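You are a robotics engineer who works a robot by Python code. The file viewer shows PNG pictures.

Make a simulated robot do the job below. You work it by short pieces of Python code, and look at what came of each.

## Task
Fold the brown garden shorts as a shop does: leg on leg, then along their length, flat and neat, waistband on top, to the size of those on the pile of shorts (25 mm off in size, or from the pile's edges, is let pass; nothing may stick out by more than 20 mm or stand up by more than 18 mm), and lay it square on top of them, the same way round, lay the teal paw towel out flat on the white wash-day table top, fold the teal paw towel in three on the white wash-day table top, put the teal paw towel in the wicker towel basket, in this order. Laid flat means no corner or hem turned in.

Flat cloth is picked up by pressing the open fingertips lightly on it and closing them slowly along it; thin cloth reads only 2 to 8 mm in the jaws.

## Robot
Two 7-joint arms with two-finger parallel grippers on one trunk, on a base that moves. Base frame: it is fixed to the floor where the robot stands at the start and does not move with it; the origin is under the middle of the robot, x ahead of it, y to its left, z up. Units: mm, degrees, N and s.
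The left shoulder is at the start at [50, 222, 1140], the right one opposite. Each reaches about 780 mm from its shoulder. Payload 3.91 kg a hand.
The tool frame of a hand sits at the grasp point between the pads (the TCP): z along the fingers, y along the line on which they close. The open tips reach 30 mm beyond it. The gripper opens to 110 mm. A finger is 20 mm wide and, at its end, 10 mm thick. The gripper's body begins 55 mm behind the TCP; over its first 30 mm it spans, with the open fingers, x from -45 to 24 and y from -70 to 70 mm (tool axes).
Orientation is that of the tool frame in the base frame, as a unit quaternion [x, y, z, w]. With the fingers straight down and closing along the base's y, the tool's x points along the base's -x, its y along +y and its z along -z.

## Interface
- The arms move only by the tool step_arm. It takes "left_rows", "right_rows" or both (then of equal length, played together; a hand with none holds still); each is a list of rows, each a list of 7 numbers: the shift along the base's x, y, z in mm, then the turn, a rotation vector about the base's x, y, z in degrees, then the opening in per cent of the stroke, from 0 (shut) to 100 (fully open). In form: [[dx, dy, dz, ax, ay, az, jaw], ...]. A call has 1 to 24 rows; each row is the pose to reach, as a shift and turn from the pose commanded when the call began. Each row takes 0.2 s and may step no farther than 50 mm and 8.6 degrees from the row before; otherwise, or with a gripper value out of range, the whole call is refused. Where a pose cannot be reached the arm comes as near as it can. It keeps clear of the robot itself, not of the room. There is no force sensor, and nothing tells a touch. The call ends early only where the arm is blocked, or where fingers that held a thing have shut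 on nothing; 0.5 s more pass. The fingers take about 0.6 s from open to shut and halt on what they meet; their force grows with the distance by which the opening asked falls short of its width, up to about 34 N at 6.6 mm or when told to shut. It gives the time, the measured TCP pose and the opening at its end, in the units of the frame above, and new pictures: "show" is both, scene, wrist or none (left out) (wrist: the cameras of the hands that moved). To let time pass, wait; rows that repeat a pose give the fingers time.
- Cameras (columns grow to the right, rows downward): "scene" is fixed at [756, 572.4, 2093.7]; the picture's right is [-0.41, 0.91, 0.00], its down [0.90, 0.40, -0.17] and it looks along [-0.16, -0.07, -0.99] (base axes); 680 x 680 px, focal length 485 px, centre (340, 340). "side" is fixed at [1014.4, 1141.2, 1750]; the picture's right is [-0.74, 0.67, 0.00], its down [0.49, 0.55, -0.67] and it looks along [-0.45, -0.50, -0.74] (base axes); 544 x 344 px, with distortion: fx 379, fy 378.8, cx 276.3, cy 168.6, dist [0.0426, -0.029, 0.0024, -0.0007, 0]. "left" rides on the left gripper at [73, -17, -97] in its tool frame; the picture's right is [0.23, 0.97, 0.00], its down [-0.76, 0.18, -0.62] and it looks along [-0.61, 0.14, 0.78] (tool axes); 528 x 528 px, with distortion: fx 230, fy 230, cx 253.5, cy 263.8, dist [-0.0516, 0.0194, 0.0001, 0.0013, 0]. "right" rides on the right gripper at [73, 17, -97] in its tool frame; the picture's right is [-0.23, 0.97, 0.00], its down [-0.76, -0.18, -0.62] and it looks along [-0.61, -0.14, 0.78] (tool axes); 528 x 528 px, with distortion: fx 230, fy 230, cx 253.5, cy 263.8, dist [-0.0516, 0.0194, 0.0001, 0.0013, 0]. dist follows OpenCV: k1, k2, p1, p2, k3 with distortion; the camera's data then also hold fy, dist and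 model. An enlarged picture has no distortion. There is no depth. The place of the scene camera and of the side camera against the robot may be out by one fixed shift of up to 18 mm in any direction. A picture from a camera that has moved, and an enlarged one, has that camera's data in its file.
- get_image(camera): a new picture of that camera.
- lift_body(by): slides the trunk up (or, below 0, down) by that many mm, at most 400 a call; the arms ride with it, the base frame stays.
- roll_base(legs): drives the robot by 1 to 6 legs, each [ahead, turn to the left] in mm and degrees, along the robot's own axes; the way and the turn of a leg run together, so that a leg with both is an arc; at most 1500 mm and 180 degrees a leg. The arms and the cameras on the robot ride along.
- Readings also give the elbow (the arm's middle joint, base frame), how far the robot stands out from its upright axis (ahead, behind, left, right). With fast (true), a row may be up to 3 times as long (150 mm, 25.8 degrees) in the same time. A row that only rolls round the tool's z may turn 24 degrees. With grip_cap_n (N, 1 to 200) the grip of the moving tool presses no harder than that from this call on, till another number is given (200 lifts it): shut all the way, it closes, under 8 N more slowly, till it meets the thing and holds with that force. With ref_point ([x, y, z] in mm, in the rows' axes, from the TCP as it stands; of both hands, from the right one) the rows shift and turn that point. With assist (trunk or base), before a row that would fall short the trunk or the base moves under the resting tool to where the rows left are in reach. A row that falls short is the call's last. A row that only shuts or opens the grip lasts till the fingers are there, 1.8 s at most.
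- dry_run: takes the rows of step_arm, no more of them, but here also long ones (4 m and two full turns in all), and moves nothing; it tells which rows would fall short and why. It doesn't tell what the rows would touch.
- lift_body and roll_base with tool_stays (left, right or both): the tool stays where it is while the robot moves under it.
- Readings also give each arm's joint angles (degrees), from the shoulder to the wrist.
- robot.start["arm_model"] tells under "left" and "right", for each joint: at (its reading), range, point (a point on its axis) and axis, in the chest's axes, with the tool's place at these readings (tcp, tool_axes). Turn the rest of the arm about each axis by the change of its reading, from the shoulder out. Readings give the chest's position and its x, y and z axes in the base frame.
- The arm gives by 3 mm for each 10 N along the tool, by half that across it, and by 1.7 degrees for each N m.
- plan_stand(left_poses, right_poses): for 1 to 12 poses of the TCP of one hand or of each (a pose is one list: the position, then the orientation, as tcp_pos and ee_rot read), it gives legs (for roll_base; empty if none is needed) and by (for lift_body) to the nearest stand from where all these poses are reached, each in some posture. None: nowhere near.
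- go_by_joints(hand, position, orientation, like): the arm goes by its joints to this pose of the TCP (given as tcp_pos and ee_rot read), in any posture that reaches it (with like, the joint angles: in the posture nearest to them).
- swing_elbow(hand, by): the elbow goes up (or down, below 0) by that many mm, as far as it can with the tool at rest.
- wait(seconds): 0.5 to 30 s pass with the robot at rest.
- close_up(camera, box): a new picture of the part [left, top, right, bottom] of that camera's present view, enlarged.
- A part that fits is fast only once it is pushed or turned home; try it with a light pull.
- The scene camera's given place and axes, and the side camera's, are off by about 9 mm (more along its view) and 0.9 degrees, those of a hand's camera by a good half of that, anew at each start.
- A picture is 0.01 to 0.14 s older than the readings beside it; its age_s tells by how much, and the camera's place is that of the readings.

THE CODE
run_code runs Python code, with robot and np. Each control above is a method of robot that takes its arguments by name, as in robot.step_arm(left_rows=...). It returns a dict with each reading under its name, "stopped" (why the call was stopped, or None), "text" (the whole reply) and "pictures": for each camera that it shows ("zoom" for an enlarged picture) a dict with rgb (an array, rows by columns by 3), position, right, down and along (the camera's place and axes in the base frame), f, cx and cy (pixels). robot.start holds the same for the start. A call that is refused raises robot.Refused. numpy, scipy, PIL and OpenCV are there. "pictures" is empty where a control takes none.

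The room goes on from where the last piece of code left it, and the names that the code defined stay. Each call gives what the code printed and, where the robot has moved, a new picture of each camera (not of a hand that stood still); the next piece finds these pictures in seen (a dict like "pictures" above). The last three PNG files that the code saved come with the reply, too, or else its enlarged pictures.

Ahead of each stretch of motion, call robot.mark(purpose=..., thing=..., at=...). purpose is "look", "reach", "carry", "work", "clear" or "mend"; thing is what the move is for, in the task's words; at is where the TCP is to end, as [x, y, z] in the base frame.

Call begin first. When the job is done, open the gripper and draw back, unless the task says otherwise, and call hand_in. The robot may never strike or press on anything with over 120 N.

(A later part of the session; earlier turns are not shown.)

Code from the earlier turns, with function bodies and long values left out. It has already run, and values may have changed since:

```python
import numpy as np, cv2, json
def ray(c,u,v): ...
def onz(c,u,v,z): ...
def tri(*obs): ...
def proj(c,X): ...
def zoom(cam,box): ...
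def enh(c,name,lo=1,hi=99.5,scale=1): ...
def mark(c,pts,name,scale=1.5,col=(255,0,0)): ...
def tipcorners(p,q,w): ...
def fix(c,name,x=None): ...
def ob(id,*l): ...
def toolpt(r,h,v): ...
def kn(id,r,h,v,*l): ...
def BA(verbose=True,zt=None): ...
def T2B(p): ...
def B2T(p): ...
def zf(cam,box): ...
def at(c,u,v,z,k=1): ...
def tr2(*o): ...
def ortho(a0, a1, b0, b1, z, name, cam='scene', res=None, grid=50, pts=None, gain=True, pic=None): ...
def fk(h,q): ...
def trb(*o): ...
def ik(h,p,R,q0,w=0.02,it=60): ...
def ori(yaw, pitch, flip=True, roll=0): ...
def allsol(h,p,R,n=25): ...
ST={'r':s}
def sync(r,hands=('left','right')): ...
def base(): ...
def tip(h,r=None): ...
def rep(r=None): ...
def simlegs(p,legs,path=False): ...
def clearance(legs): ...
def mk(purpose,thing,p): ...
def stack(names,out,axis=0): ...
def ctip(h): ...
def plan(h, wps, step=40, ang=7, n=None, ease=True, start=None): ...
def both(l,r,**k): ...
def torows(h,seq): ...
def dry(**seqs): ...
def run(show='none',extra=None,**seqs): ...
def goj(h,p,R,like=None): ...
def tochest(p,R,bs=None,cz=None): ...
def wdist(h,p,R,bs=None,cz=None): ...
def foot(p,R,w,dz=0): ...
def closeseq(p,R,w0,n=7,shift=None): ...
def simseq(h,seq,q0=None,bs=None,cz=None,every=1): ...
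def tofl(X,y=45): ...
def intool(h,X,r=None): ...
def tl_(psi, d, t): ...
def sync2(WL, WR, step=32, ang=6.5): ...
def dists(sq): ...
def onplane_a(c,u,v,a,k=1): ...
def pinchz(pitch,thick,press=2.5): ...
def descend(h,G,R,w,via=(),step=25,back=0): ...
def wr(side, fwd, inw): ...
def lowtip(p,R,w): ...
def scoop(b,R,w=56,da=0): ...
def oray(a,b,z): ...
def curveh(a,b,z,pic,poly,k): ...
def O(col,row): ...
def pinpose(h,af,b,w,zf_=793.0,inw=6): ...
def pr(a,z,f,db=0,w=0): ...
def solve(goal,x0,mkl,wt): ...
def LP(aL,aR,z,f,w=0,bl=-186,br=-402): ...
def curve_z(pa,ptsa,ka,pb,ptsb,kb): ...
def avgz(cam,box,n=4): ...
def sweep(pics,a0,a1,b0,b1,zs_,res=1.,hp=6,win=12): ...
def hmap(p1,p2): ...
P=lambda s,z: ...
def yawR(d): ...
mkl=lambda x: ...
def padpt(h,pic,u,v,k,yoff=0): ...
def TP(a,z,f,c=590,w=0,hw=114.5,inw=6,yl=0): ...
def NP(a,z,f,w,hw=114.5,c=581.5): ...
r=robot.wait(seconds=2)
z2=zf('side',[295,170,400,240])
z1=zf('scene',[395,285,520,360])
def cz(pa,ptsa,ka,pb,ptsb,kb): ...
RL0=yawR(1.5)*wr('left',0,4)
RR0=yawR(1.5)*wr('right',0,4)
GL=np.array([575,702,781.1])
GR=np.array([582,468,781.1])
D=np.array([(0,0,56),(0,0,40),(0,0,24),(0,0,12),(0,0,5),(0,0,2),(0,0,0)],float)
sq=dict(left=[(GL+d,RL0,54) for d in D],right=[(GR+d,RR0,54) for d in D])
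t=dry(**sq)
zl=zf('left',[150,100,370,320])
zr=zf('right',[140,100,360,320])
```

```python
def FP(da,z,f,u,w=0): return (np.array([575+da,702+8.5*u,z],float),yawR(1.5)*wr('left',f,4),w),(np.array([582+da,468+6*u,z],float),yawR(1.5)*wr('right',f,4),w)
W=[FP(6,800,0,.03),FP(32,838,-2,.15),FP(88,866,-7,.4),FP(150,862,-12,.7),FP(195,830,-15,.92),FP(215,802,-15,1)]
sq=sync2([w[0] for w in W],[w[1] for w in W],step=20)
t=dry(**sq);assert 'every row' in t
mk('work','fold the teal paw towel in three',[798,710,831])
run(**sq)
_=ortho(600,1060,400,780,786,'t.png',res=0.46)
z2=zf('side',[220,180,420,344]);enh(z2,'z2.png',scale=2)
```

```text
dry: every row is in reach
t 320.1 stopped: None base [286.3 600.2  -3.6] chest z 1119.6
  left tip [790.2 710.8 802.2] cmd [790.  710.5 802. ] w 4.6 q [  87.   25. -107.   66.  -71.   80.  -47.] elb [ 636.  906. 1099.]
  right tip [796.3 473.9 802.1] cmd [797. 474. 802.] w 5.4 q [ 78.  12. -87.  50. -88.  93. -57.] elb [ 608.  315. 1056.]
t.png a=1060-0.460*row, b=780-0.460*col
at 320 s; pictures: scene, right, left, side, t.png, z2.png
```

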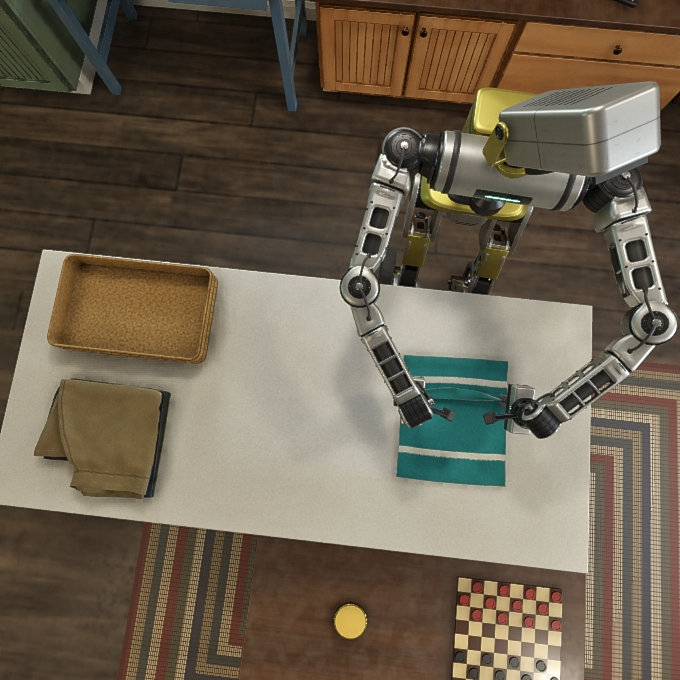

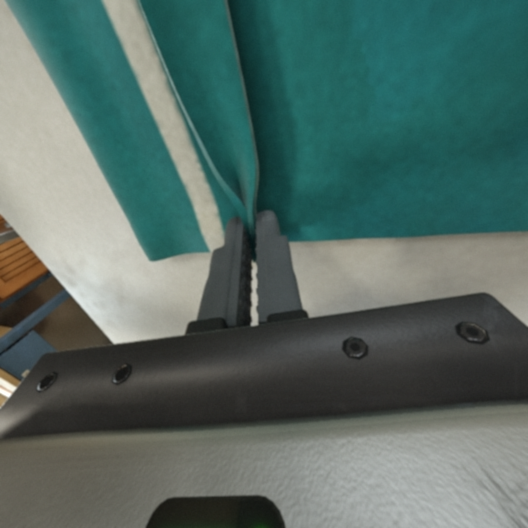

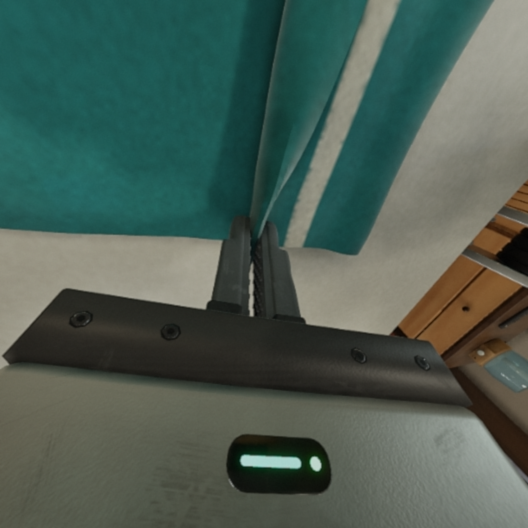

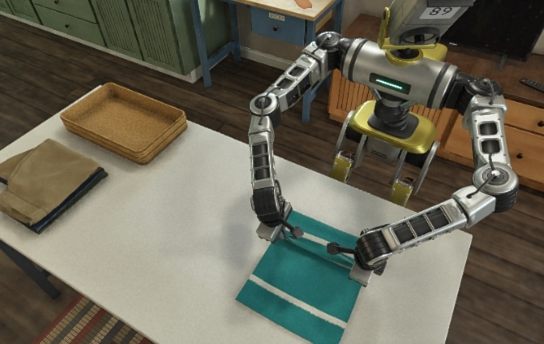

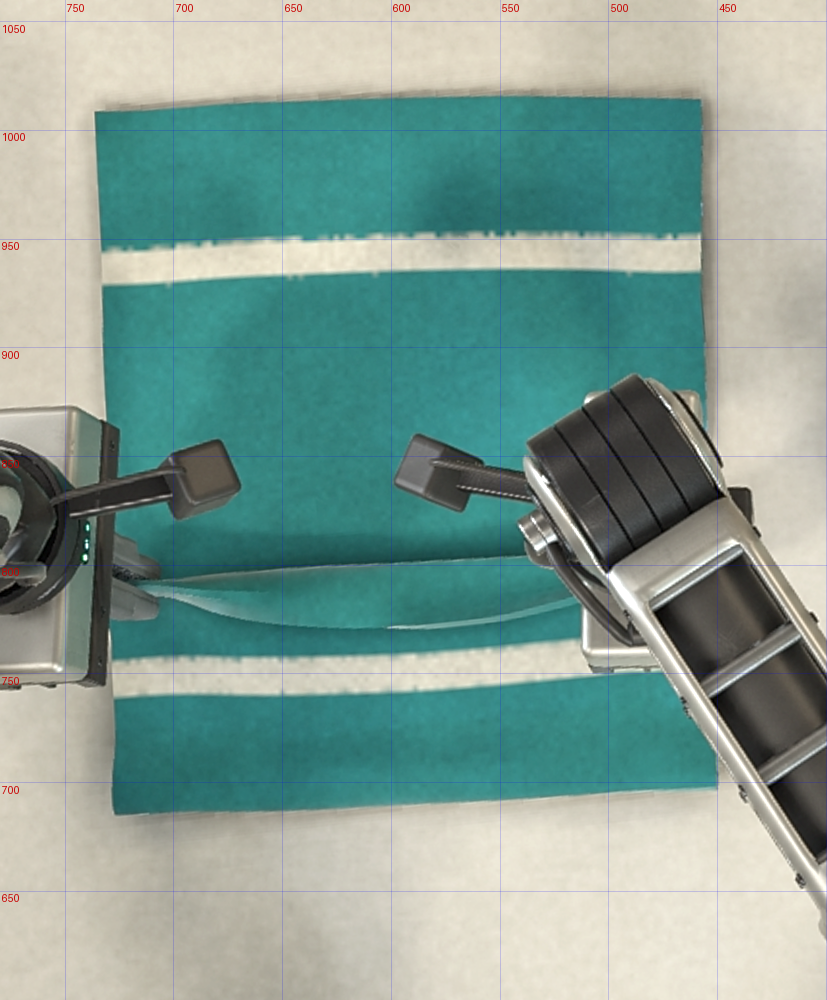

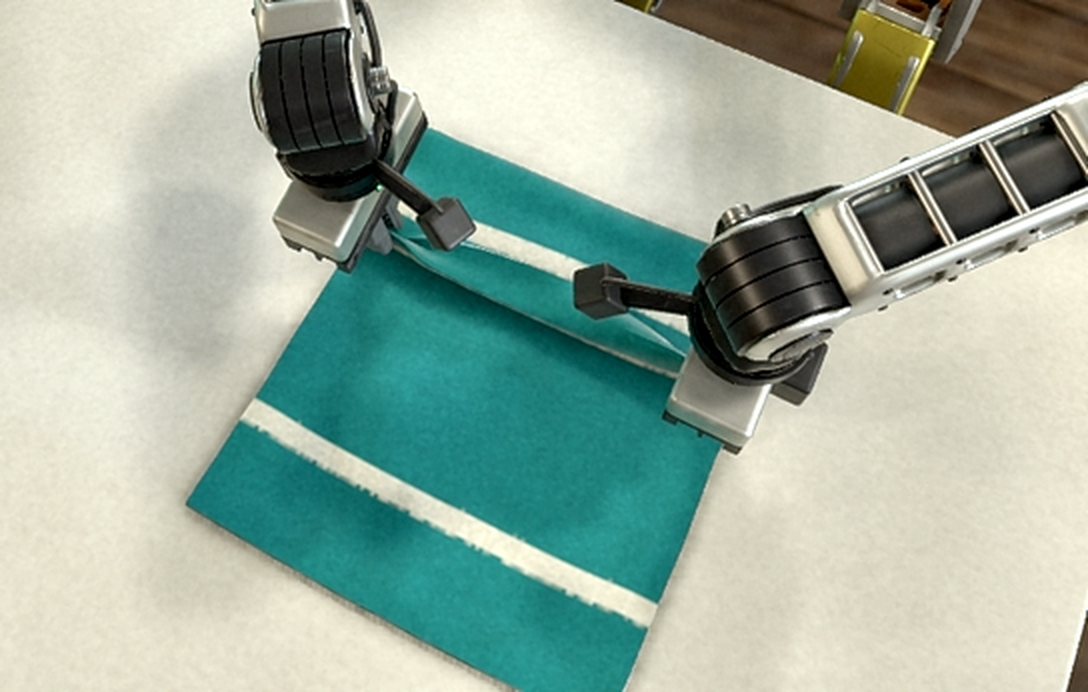

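```python
def GP(da,z,f,w,dl=3): return (np.array([790+dl+da,711,z],float),yawR(1.5)*wr('left',f,4),w),(np.array([797+da,473.5,z],float),yawR(1.5)*wr('right',f,4),w)
S=[GP(1,799,-14,0,2),GP(3,798,-12,16),GP(9,797,-9,28),GP(20,795,-5,34),GP(34,794,-2,38),GP(48,794,0,40),GP(56,804,0,44),GP(66,826,0,50),GP(76,846,0,54),GP(80,852,0,54)]
sq=dict(left=[s[0] for s in S],right=[s[1] for s in S])
t=dry(**sq);assert 'every row' in t
mk('clear','teal paw towel',[873,711,882])
run(**sq)
_=ortho(600,1060,400,780,786,'t.png',res=0.46)
z2=zf('side',[220,180,420,344]);enh(z2,'z2.png',scale=2)
```

```text
dry: every row is in reach
t 322.7 stopped: None base [286.3 600.2  -3.6] chest z 1119.7
  left tip [872.7 710.8 852.3] cmd [873. 711. 852.] w 53.7 q [  93.   22. -106.   58.  -76.   75.  -50.] elb [ 641.  890. 1127.]
  right tip [876.2 473.1 852.3] cmd [877.  473.5 852. ] w 54.3 q [ 84.   7. -86.  40. -93.  86. -63.] elb [ 617.  336. 1088.]
t.png a=1060-0.460*row, b=780-0.460*col
at 323 s; pictures: scene, right, left, side, t.png, z2.png
```

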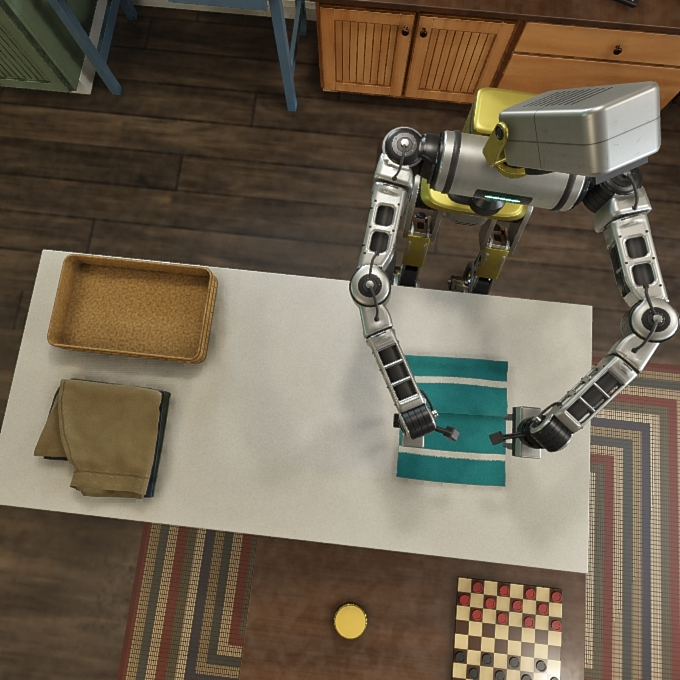

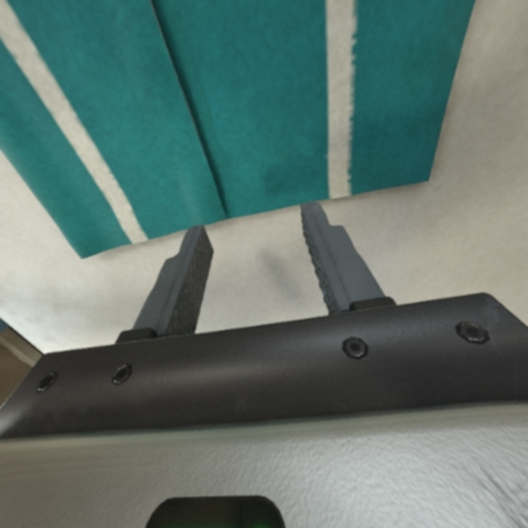

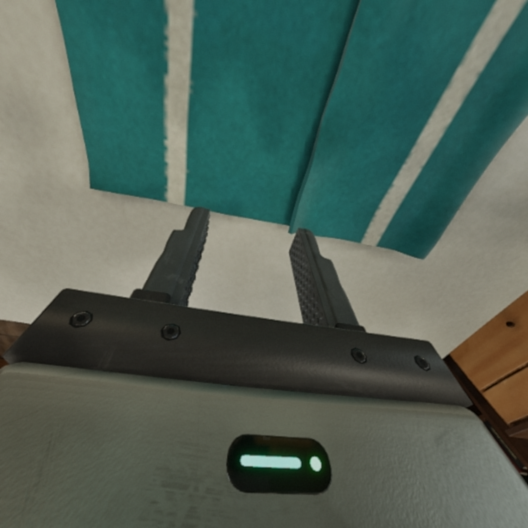

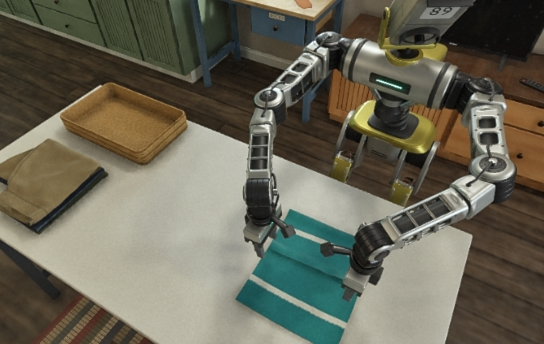

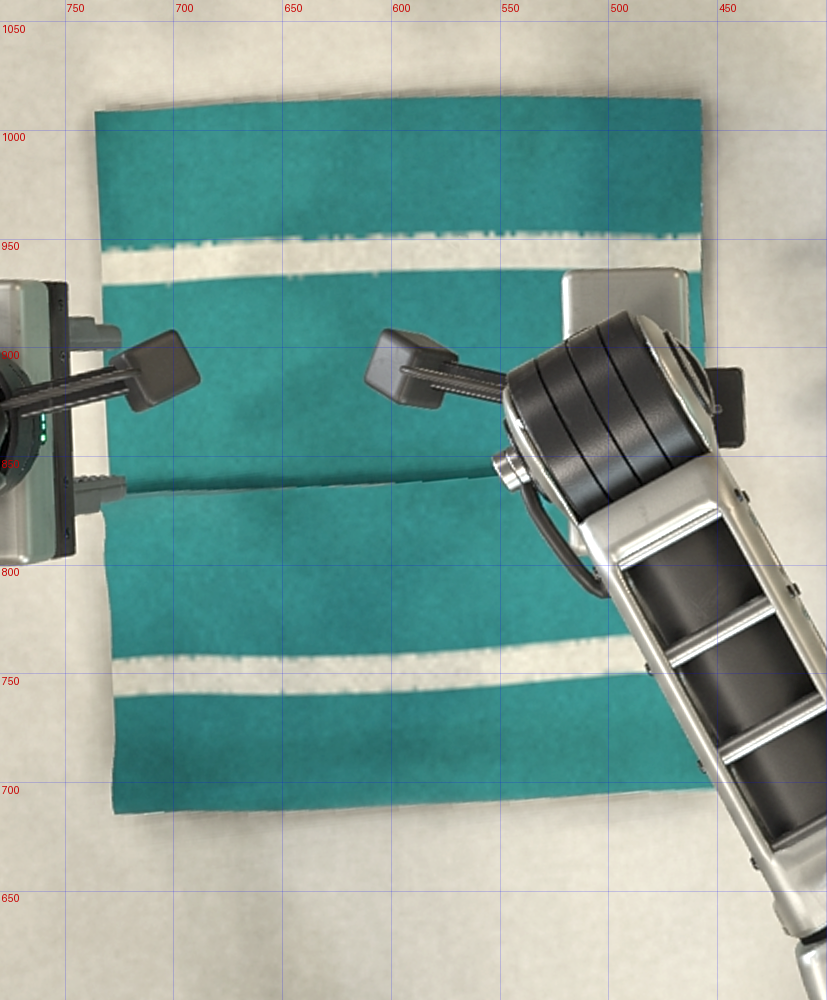

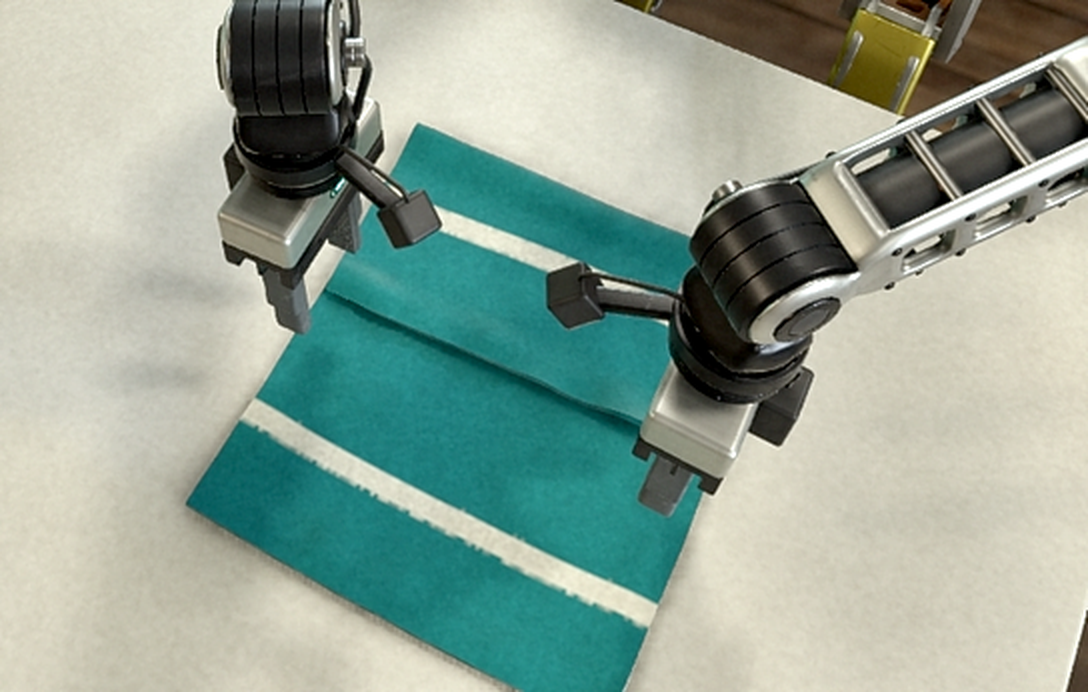

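```python
GL=np.array([990,717,781.1]);GR=np.array([995,477,781.1])
mk('reach','teal paw towel far corners',GL+[0,0,30])
r=robot.roll_base(legs=[[112,0]]);sync(r);rep()
RL0=yawR(2)*wr('left',0,4);RR0=yawR(0)*wr('right',0,4)
sq=sync2([(GL+[0,0,25],RL0,54),(GL+[0,0,6],RL0,54)],[(GR+[0,0,25],RR0,54),(GR+[0,0,6],RR0,54)],step=20)
sq['left']+=[(GL+[0,0,2],RL0,54),(GL,RL0,54)];sq['right']+=[(GR+[0,0,2],RR0,54),(GR,RR0,54)]
t=dry(**sq);assert 'every row' in t
run(**sq)
run(left=closeseq(GL,RL0,54,6),right=closeseq(GR,RR0,54,6))
zl=zf('left',[150,100,370,320]);zr=zf('right',[140,100,360,320])
enh(zl,'zl.png',scale=1.3);enh(zr,'zr.png',scale=1.3);stack(['zl.png','zr.png'],'z.png',1)
_=ortho(600,1060,400,780,786,'t.png',res=0.46)
```

```text
t 328.0 stopped: stopped in leg 1: the robot was blocked (the scanner: something stands in the base's way); the commanded pose is now the measured one base [387.7 592.   -3.8] chest z 1119.7
  left tip [977.4 704.  851.9] cmd [977.4 704.  851.9] w 53.7 q [  93.   22. -106.   58.  -76.   75.  -50.] elb [ 745.  884. 1127.]
  right tip [981.2 466.4 852.1] cmd [981.2 466.4 852.1] w 54.3 q [ 84.   7. -86.  40. -93.  86. -63.] elb [ 721.  329. 1088.]
dry: every row is in reach
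t 330.0 stopped: None base [387.7 592.   -3.7] chest z 1123.0
  left tip [990.  717.3 783.3] cmd [990.  717.  781.1] w 53.7 q [  84.   18. -107.   47.  -78.   70.  -57.] elb [ 747.  864. 1087.]
  right tip [993.  477.2 783.8] cmd [995.  477.  781.1] w 54.0 q [  77.   -7.  -80.   13. -100.   78.  -75.] elb [ 716.  402. 1059.]
t 337.9 stopped: None base [387.7 592.   -3.8] chest z 1121.1
  left tip [989.4 716.3 783.6] cmd [990.  717.  781.1] w 8.1 q [  84.   18. -107.   48.  -78.   70.  -56.] elb [ 748.  866. 1086.]
  right tip [993.  476.8 783.8] cmd [995.  477.  781.1] w 12.4 q [ 77.  -6. -83.  14. -98.  78. -74.] elb [ 717.  400. 1058.]
t.png a=1060-0.460*row, b=780-0.460*col
at 338 s; pictures: scene, right, left, side, z.png, t.png
```

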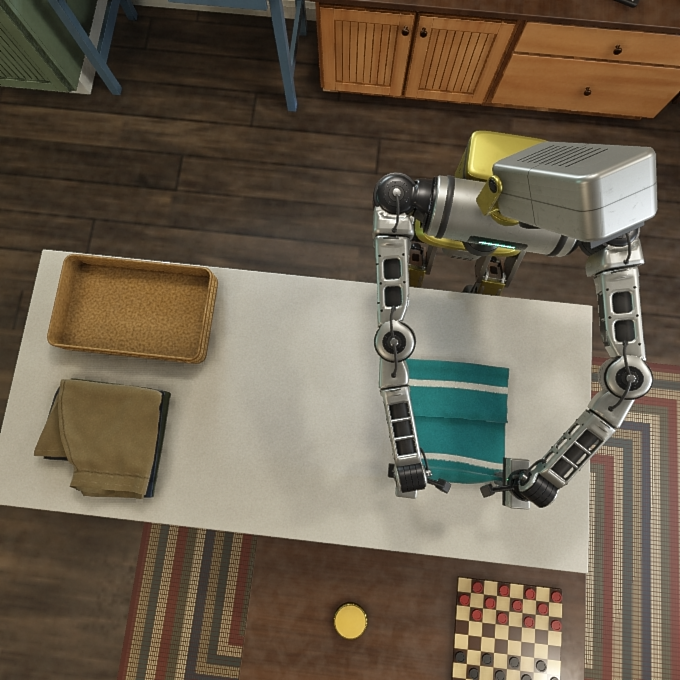

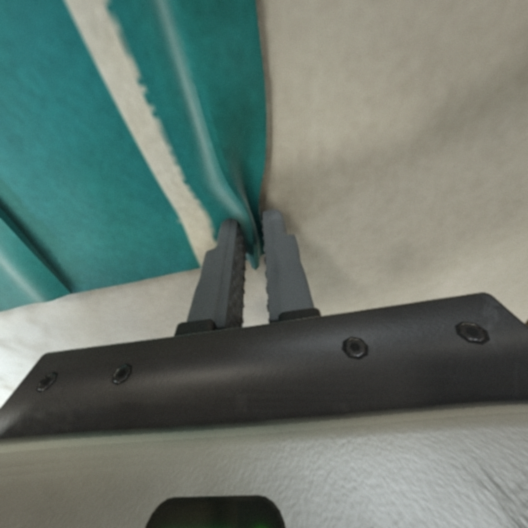

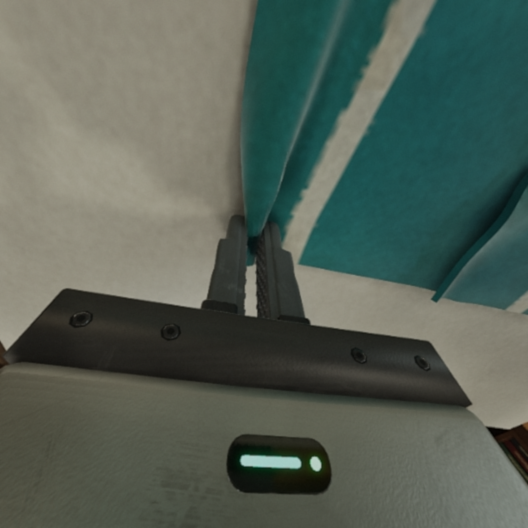

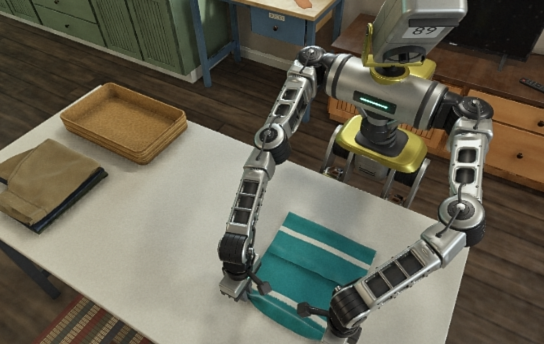

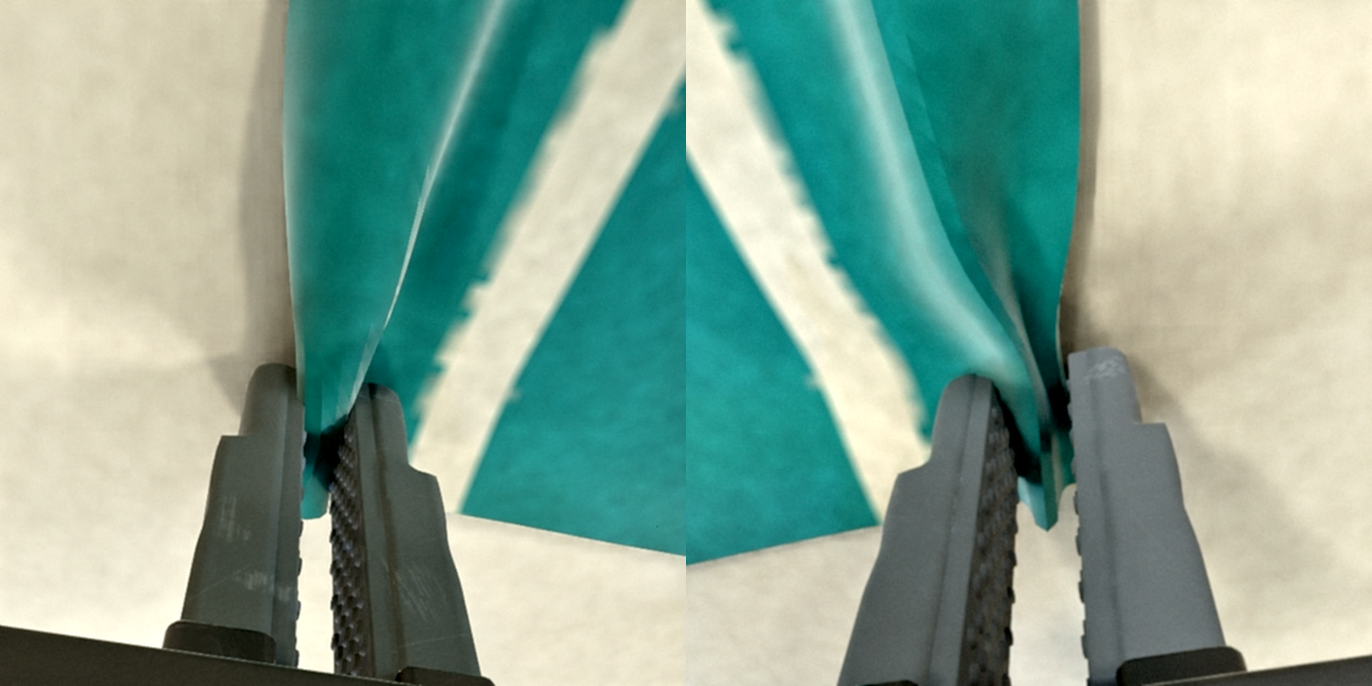

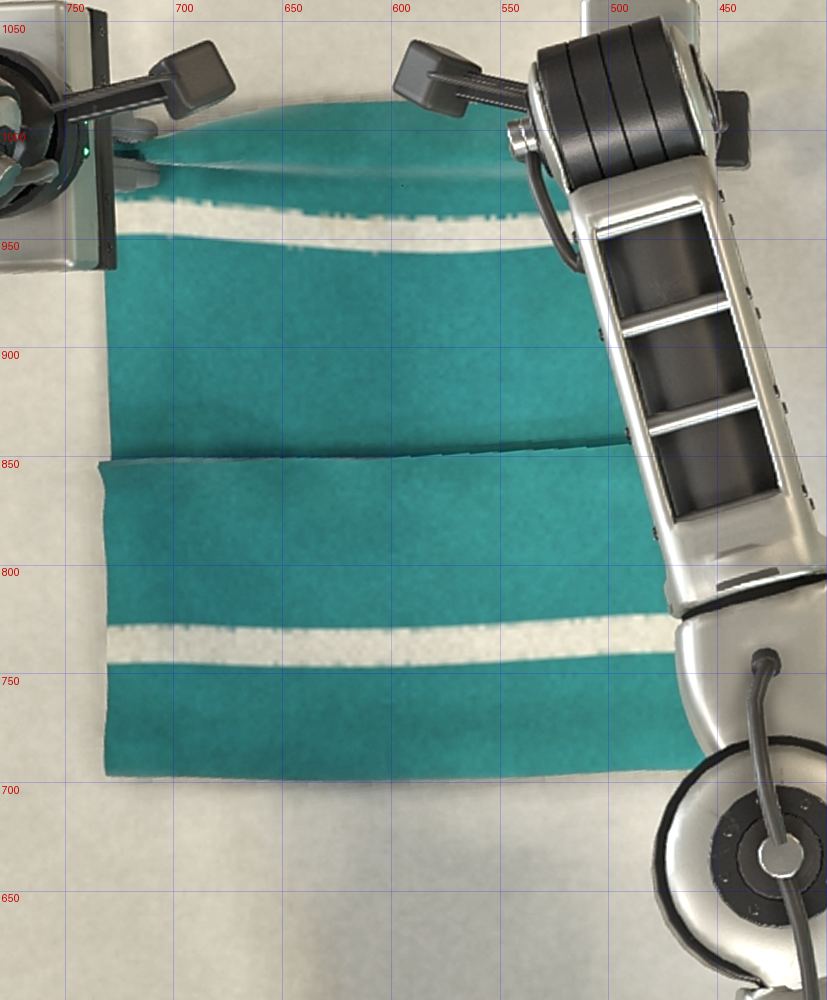

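```python
def FP2(a,z,f,u,w=0): return (np.array([a,716.5-4.5*u,z],float),yawR(2-u)*wr('left',f,4),w),(np.array([a+3,477-4*u,z],float),yawR(u)*wr('right',f,4),w)
W=[FP2(983,801,1,.03),FP2(957,840,4,.15),FP2(898,872,8,.4),FP2(832,870,12,.7),FP2(779,839,15,.92),FP2(754,808,15,1)]
sq=sync2([w[0] for w in W],[w[1] for w in W],step=20)
t=dry(**sq);assert 'every row' in t
mk('work','fold the teal paw towel in three',[746,714,837])
run(**sq)
_=ortho(640,960,400,780,790,'t.png',res=0.38)
z2=zf('side',[240,180,420,320]);enh(z2,'z2.png',scale=2)
```

```text
dry: every row is in reach
t 341.7 stopped: None base [387.7 592.   -3.8] chest z 1119.5
  left tip [753.4 711.8 808. ] cmd [754. 712. 808.] w 8.1 q [  96.   44. -120.  132. -122.   66.   11.] elb [ 693.  991. 1133.]
  right tip [756.8 472.9 807.7] cmd [757. 473. 808.] w 6.5 q [  76.   40.  -96.  125. -123.   78.   -6.] elb [ 647.  175. 1058.]
t.png a=960-0.380*row, b=780-0.380*col
at 342 s; pictures: scene, right, left, side, t.png, z2.png
```

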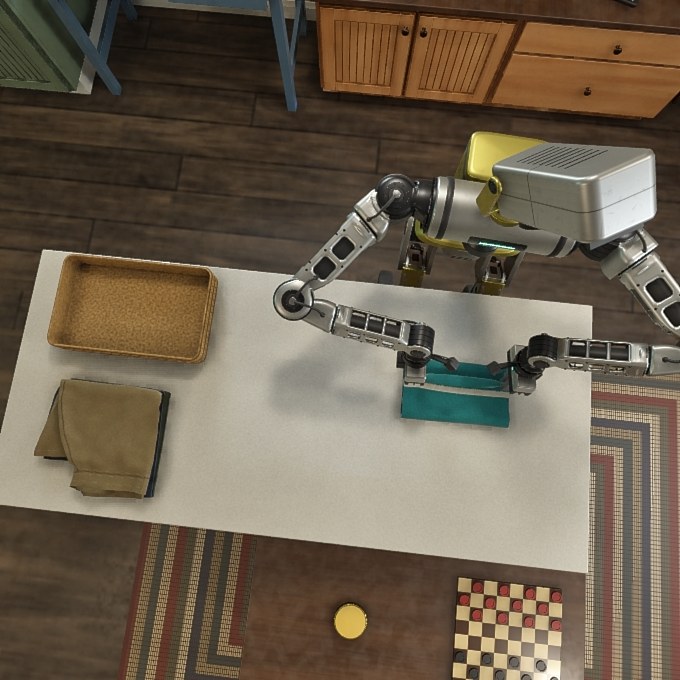

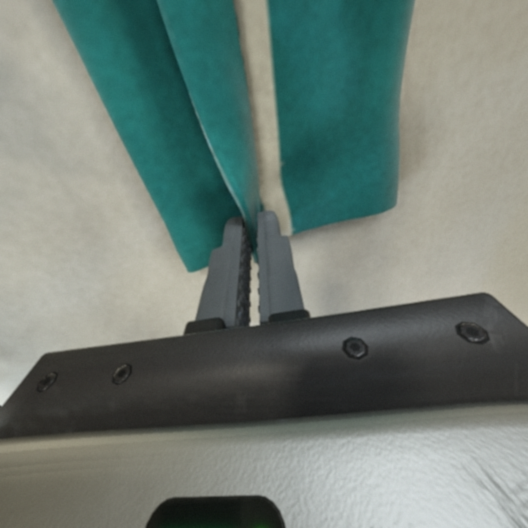

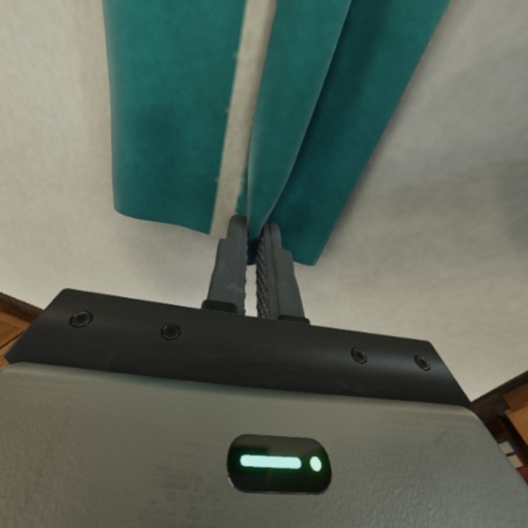

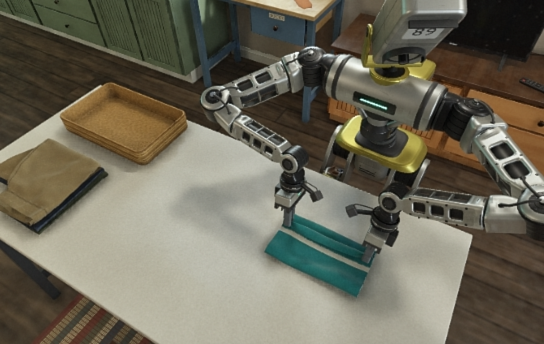

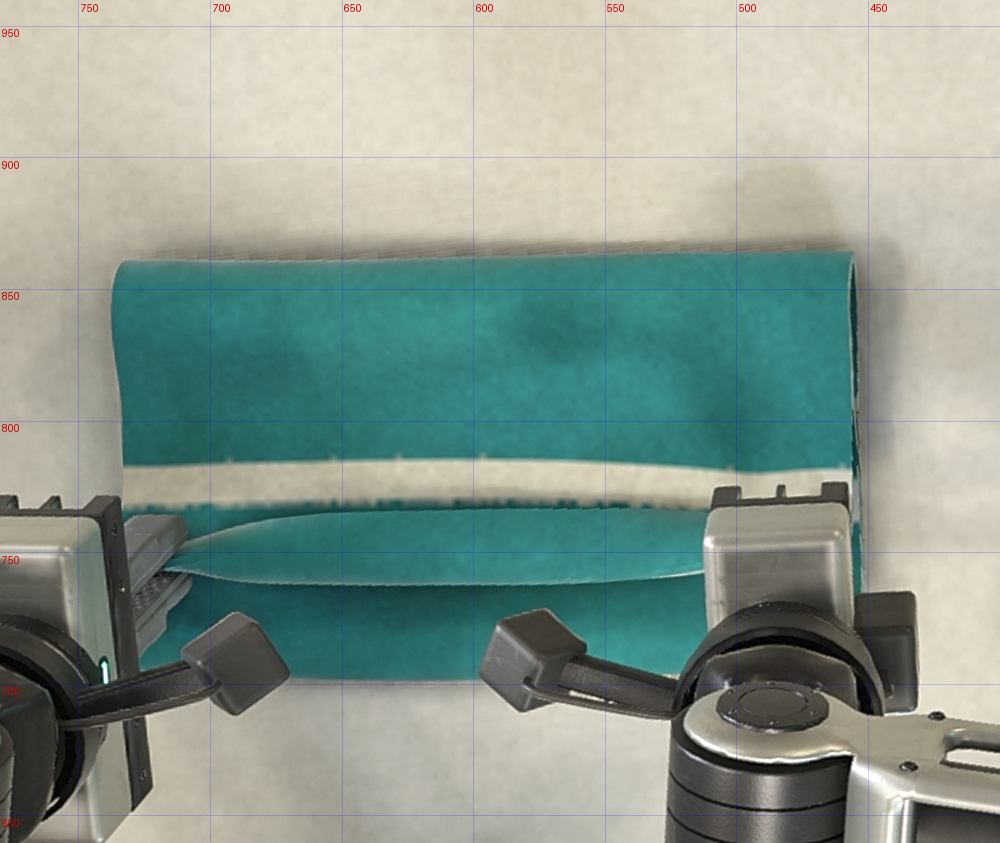

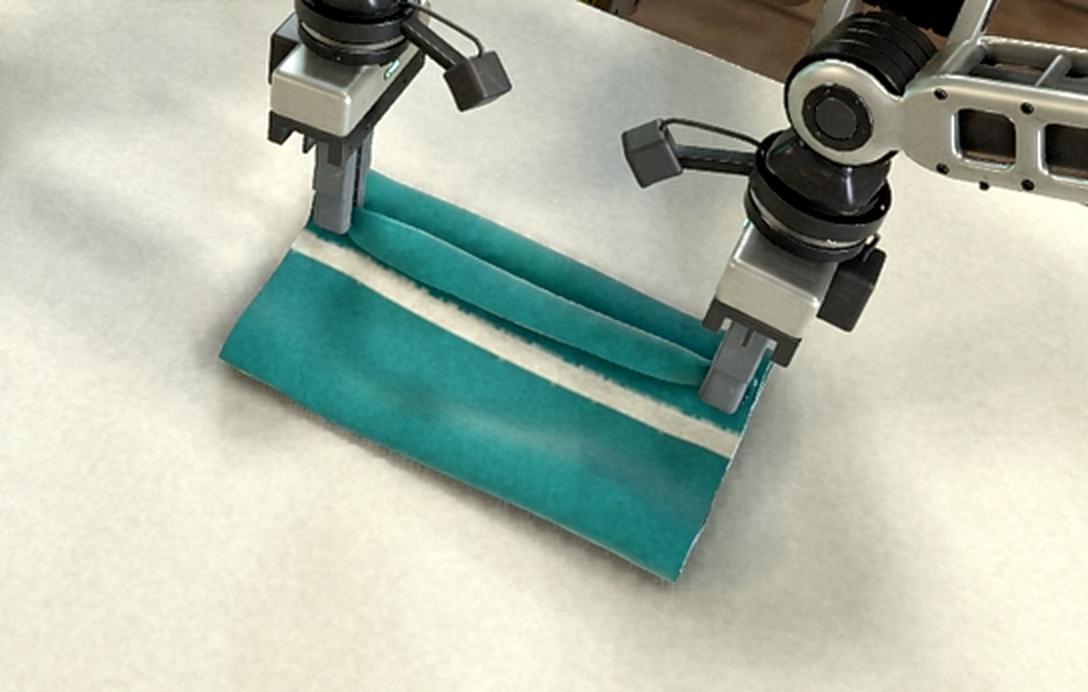

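```python
def GP2(da,z,f,w): return (np.array([754+da,712,z],float),yawR(1)*wr('left',f,4),w),(np.array([757+da,473,z],float),yawR(1)*wr('right',f,4),w)
S=[GP2(0,806,14,0),GP2(-1,806,12,18),GP2(-7,805,9,30),GP2(-18,804,5,36),GP2(-32,804,2,40),GP2(-46,804,0,42),GP2(-52,814,0,46),GP2(-50,838,0,52),GP2(-40,862,0,58),GP2(-34,872,0,60)]
sq=dict(left=[s[0] for s in S],right=[s[1] for s in S])
t=dry(**sq);assert 'every row' in t
mk('clear','teal paw towel',[720,714,902])
run(**sq)
r=robot.wait(seconds=2);ST['r']=r
_=ortho(640,960,400,780,790,'t.png',res=0.38)
z2=zf('side',[240,180,420,320]);enh(z2,'z2.png',scale=2)
```

```text
dry: every row is in reach
t 344.3 stopped: None base [387.7 592.   -3.8] chest z 1120.1
  left tip [719.6 711.7 872.8] cmd [720. 712. 872.] w 61.0 q [ 105.   47. -113.  132.  -90.   71.   -3.] elb [ 679. 1003. 1168.]
  right tip [722.9 472.8 872.5] cmd [723. 473. 872.] w 61.0 q [ 82.  40. -88. 124. -96.  87. -11.] elb [ 655.  177. 1089.]
t.png a=960-0.380*row, b=780-0.380*col
at 346 s; pictures: scene, right, left, side, t.png, z2.png
```

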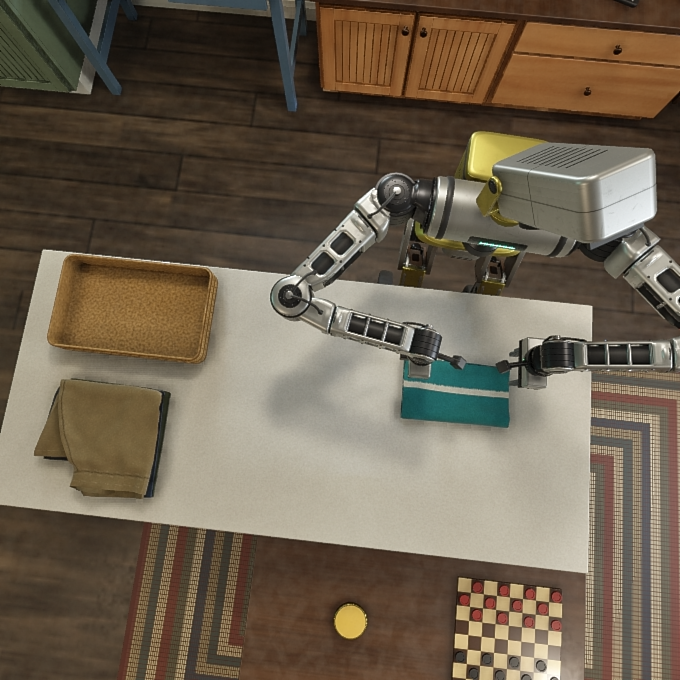

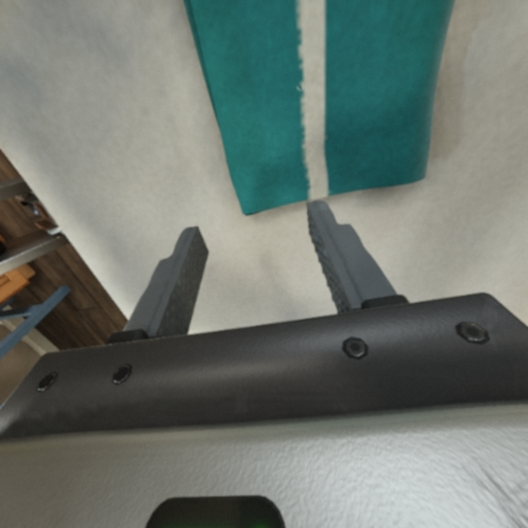

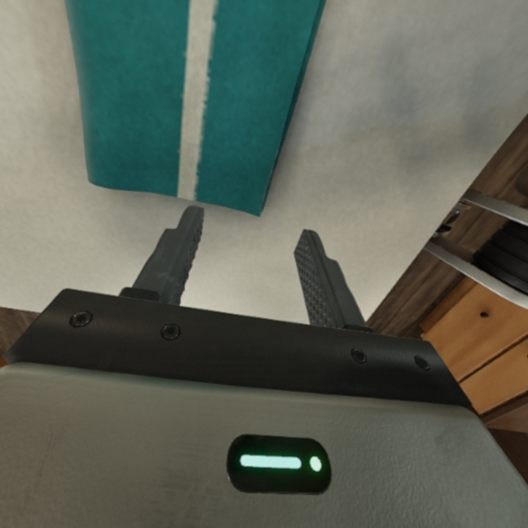

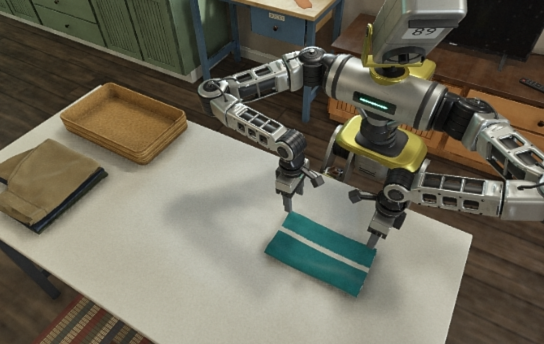

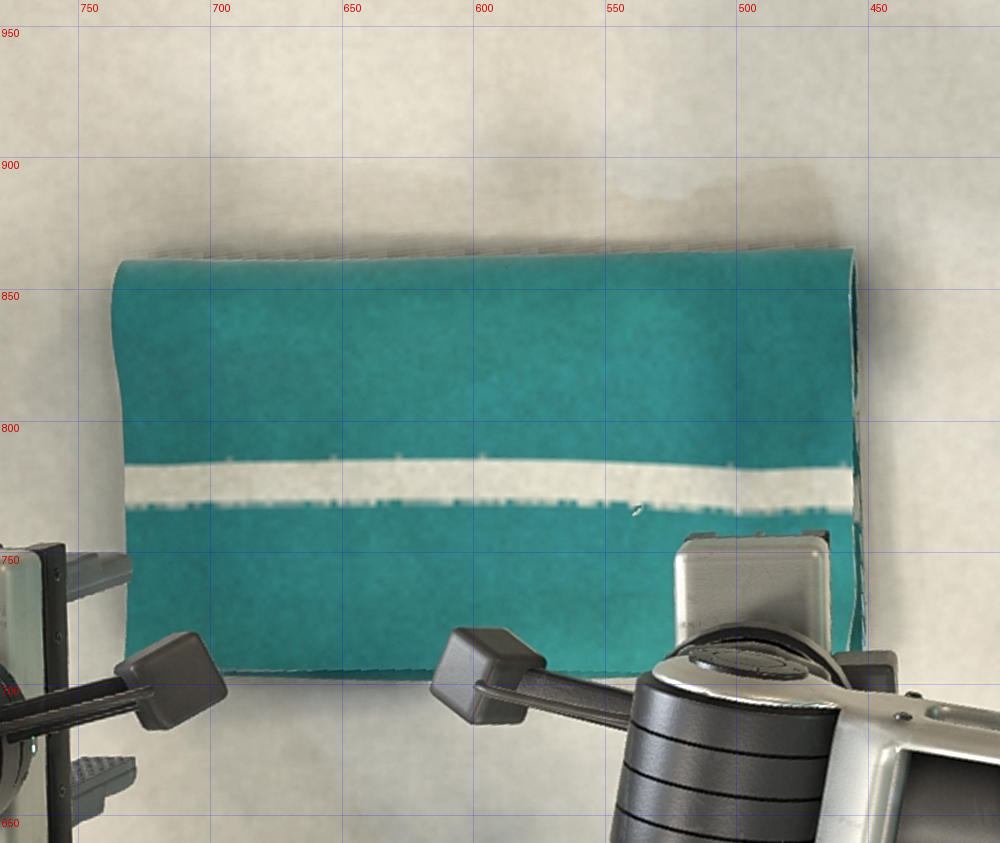

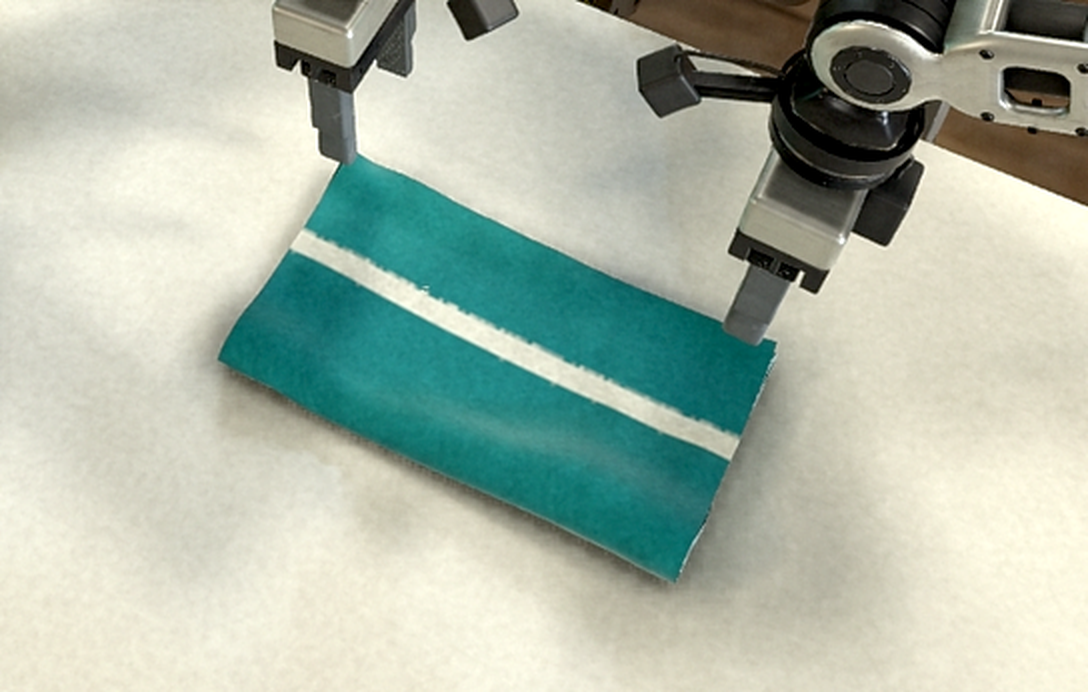

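```python
_=ortho(490,810,-510,-40,852,'rim.png',res=0.45)
_=ortho(490,810,-510,-40,788,'bot.png',res=0.45)
zb=zf('side',[50,70,200,180]);enh(zb,'zb.png',scale=2)
```

```text
rim.png a=810-0.450*row, b=-40-0.450*col
bot.png a=810-0.450*row, b=-40-0.450*col
at 346 s; pictures: rim.png, bot.png, zb.png
```

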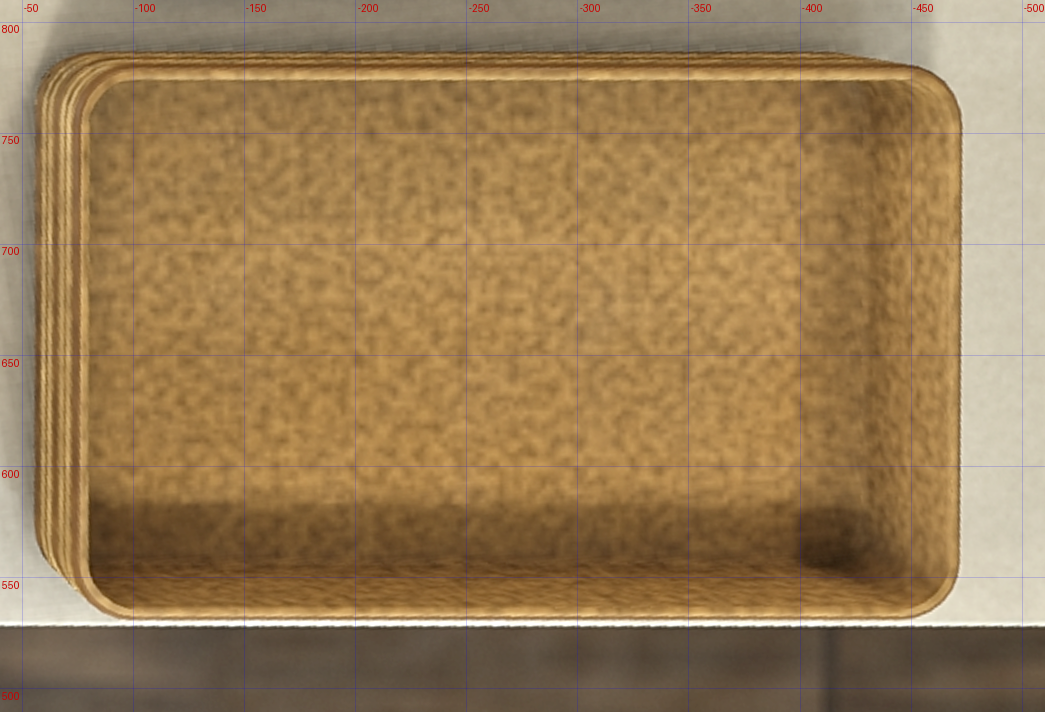

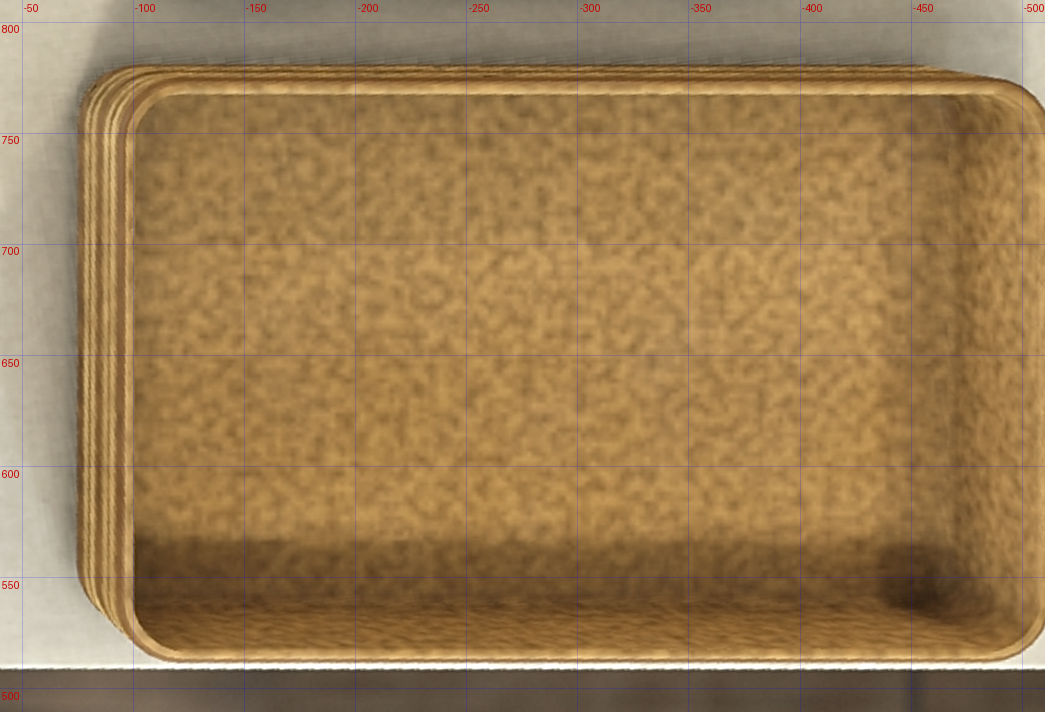

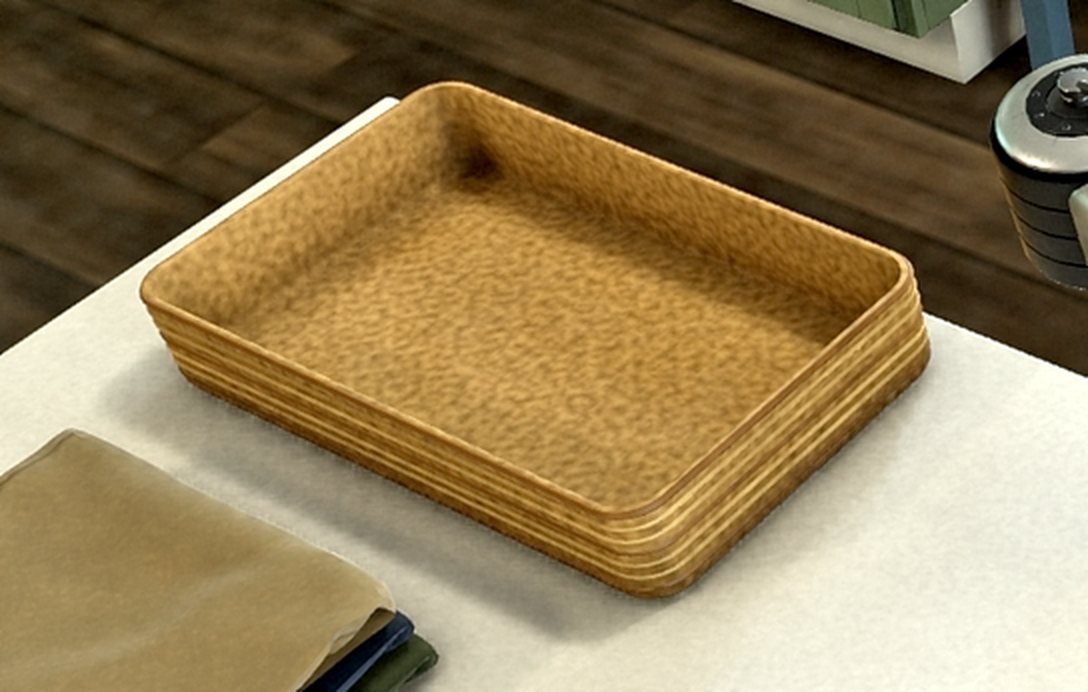

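```python
AF={'left':(753,713),'right':(756,474)};ZF=786.8
P={h:pinpose(h,*AF[h],60,zf_=ZF,inw=5) for h in AF}
print(P)
sq={h:descend(h,P[h][0],P[h][1],60) for h in AF}
t=dry(**sq);assert 'every row' in t
mk('reach','folded teal paw towel',P['left'][0]+[0,0,30])
run(**sq)
zl=zf('left',[150,60,400,320]);zr=zf('right',[110,60,360,320])
enh(zl,'zl.png',scale=1.3);enh(zr,'zr.png',scale=1.3);stack(['zl.png','zr.png'],'z.png',1)
```

```text
{'left': (array([723.08939851, 713.        , 784.48571429]), Rotation.from_matrix(array([[-0.00672344, -0.99702005,  0.07684931],
                            [-0.9961947 , -0.        , -0.08715574],
                            [ 0.08689602, -0.07714286, -0.99322609]])), 60), 'right': (array([726.08939851, 474.        , 784.48571429]), Rotation.from_matrix(array([[-0.00672344,  0.99702005,  0.07684931],
                            [ 0.9961947 , -0.        ,  0.08715574],
                            [ 0.08689602,  0.07714286, -0.99322609]])), 60)}
dry: every row is in reach
t 348.0 stopped: None base [387.6 592.   -3.8] chest z 1120.3
  left tip [723.1 712.7 786.6] cmd [723.1 713.  784.5] w 61.0 q [  94.   45. -121.  129. -112.   62.    3.] elb [ 692.  994. 1124.]
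  right tip [726.1 474.  787. ] cmd [726.1 474.  784.5] w 61.0 q [  73.   40.  -96.  122. -114.   77.   -9.] elb [ 645.  176. 1049.]
at 348 s; pictures: scene, right, left, side, z.png
```

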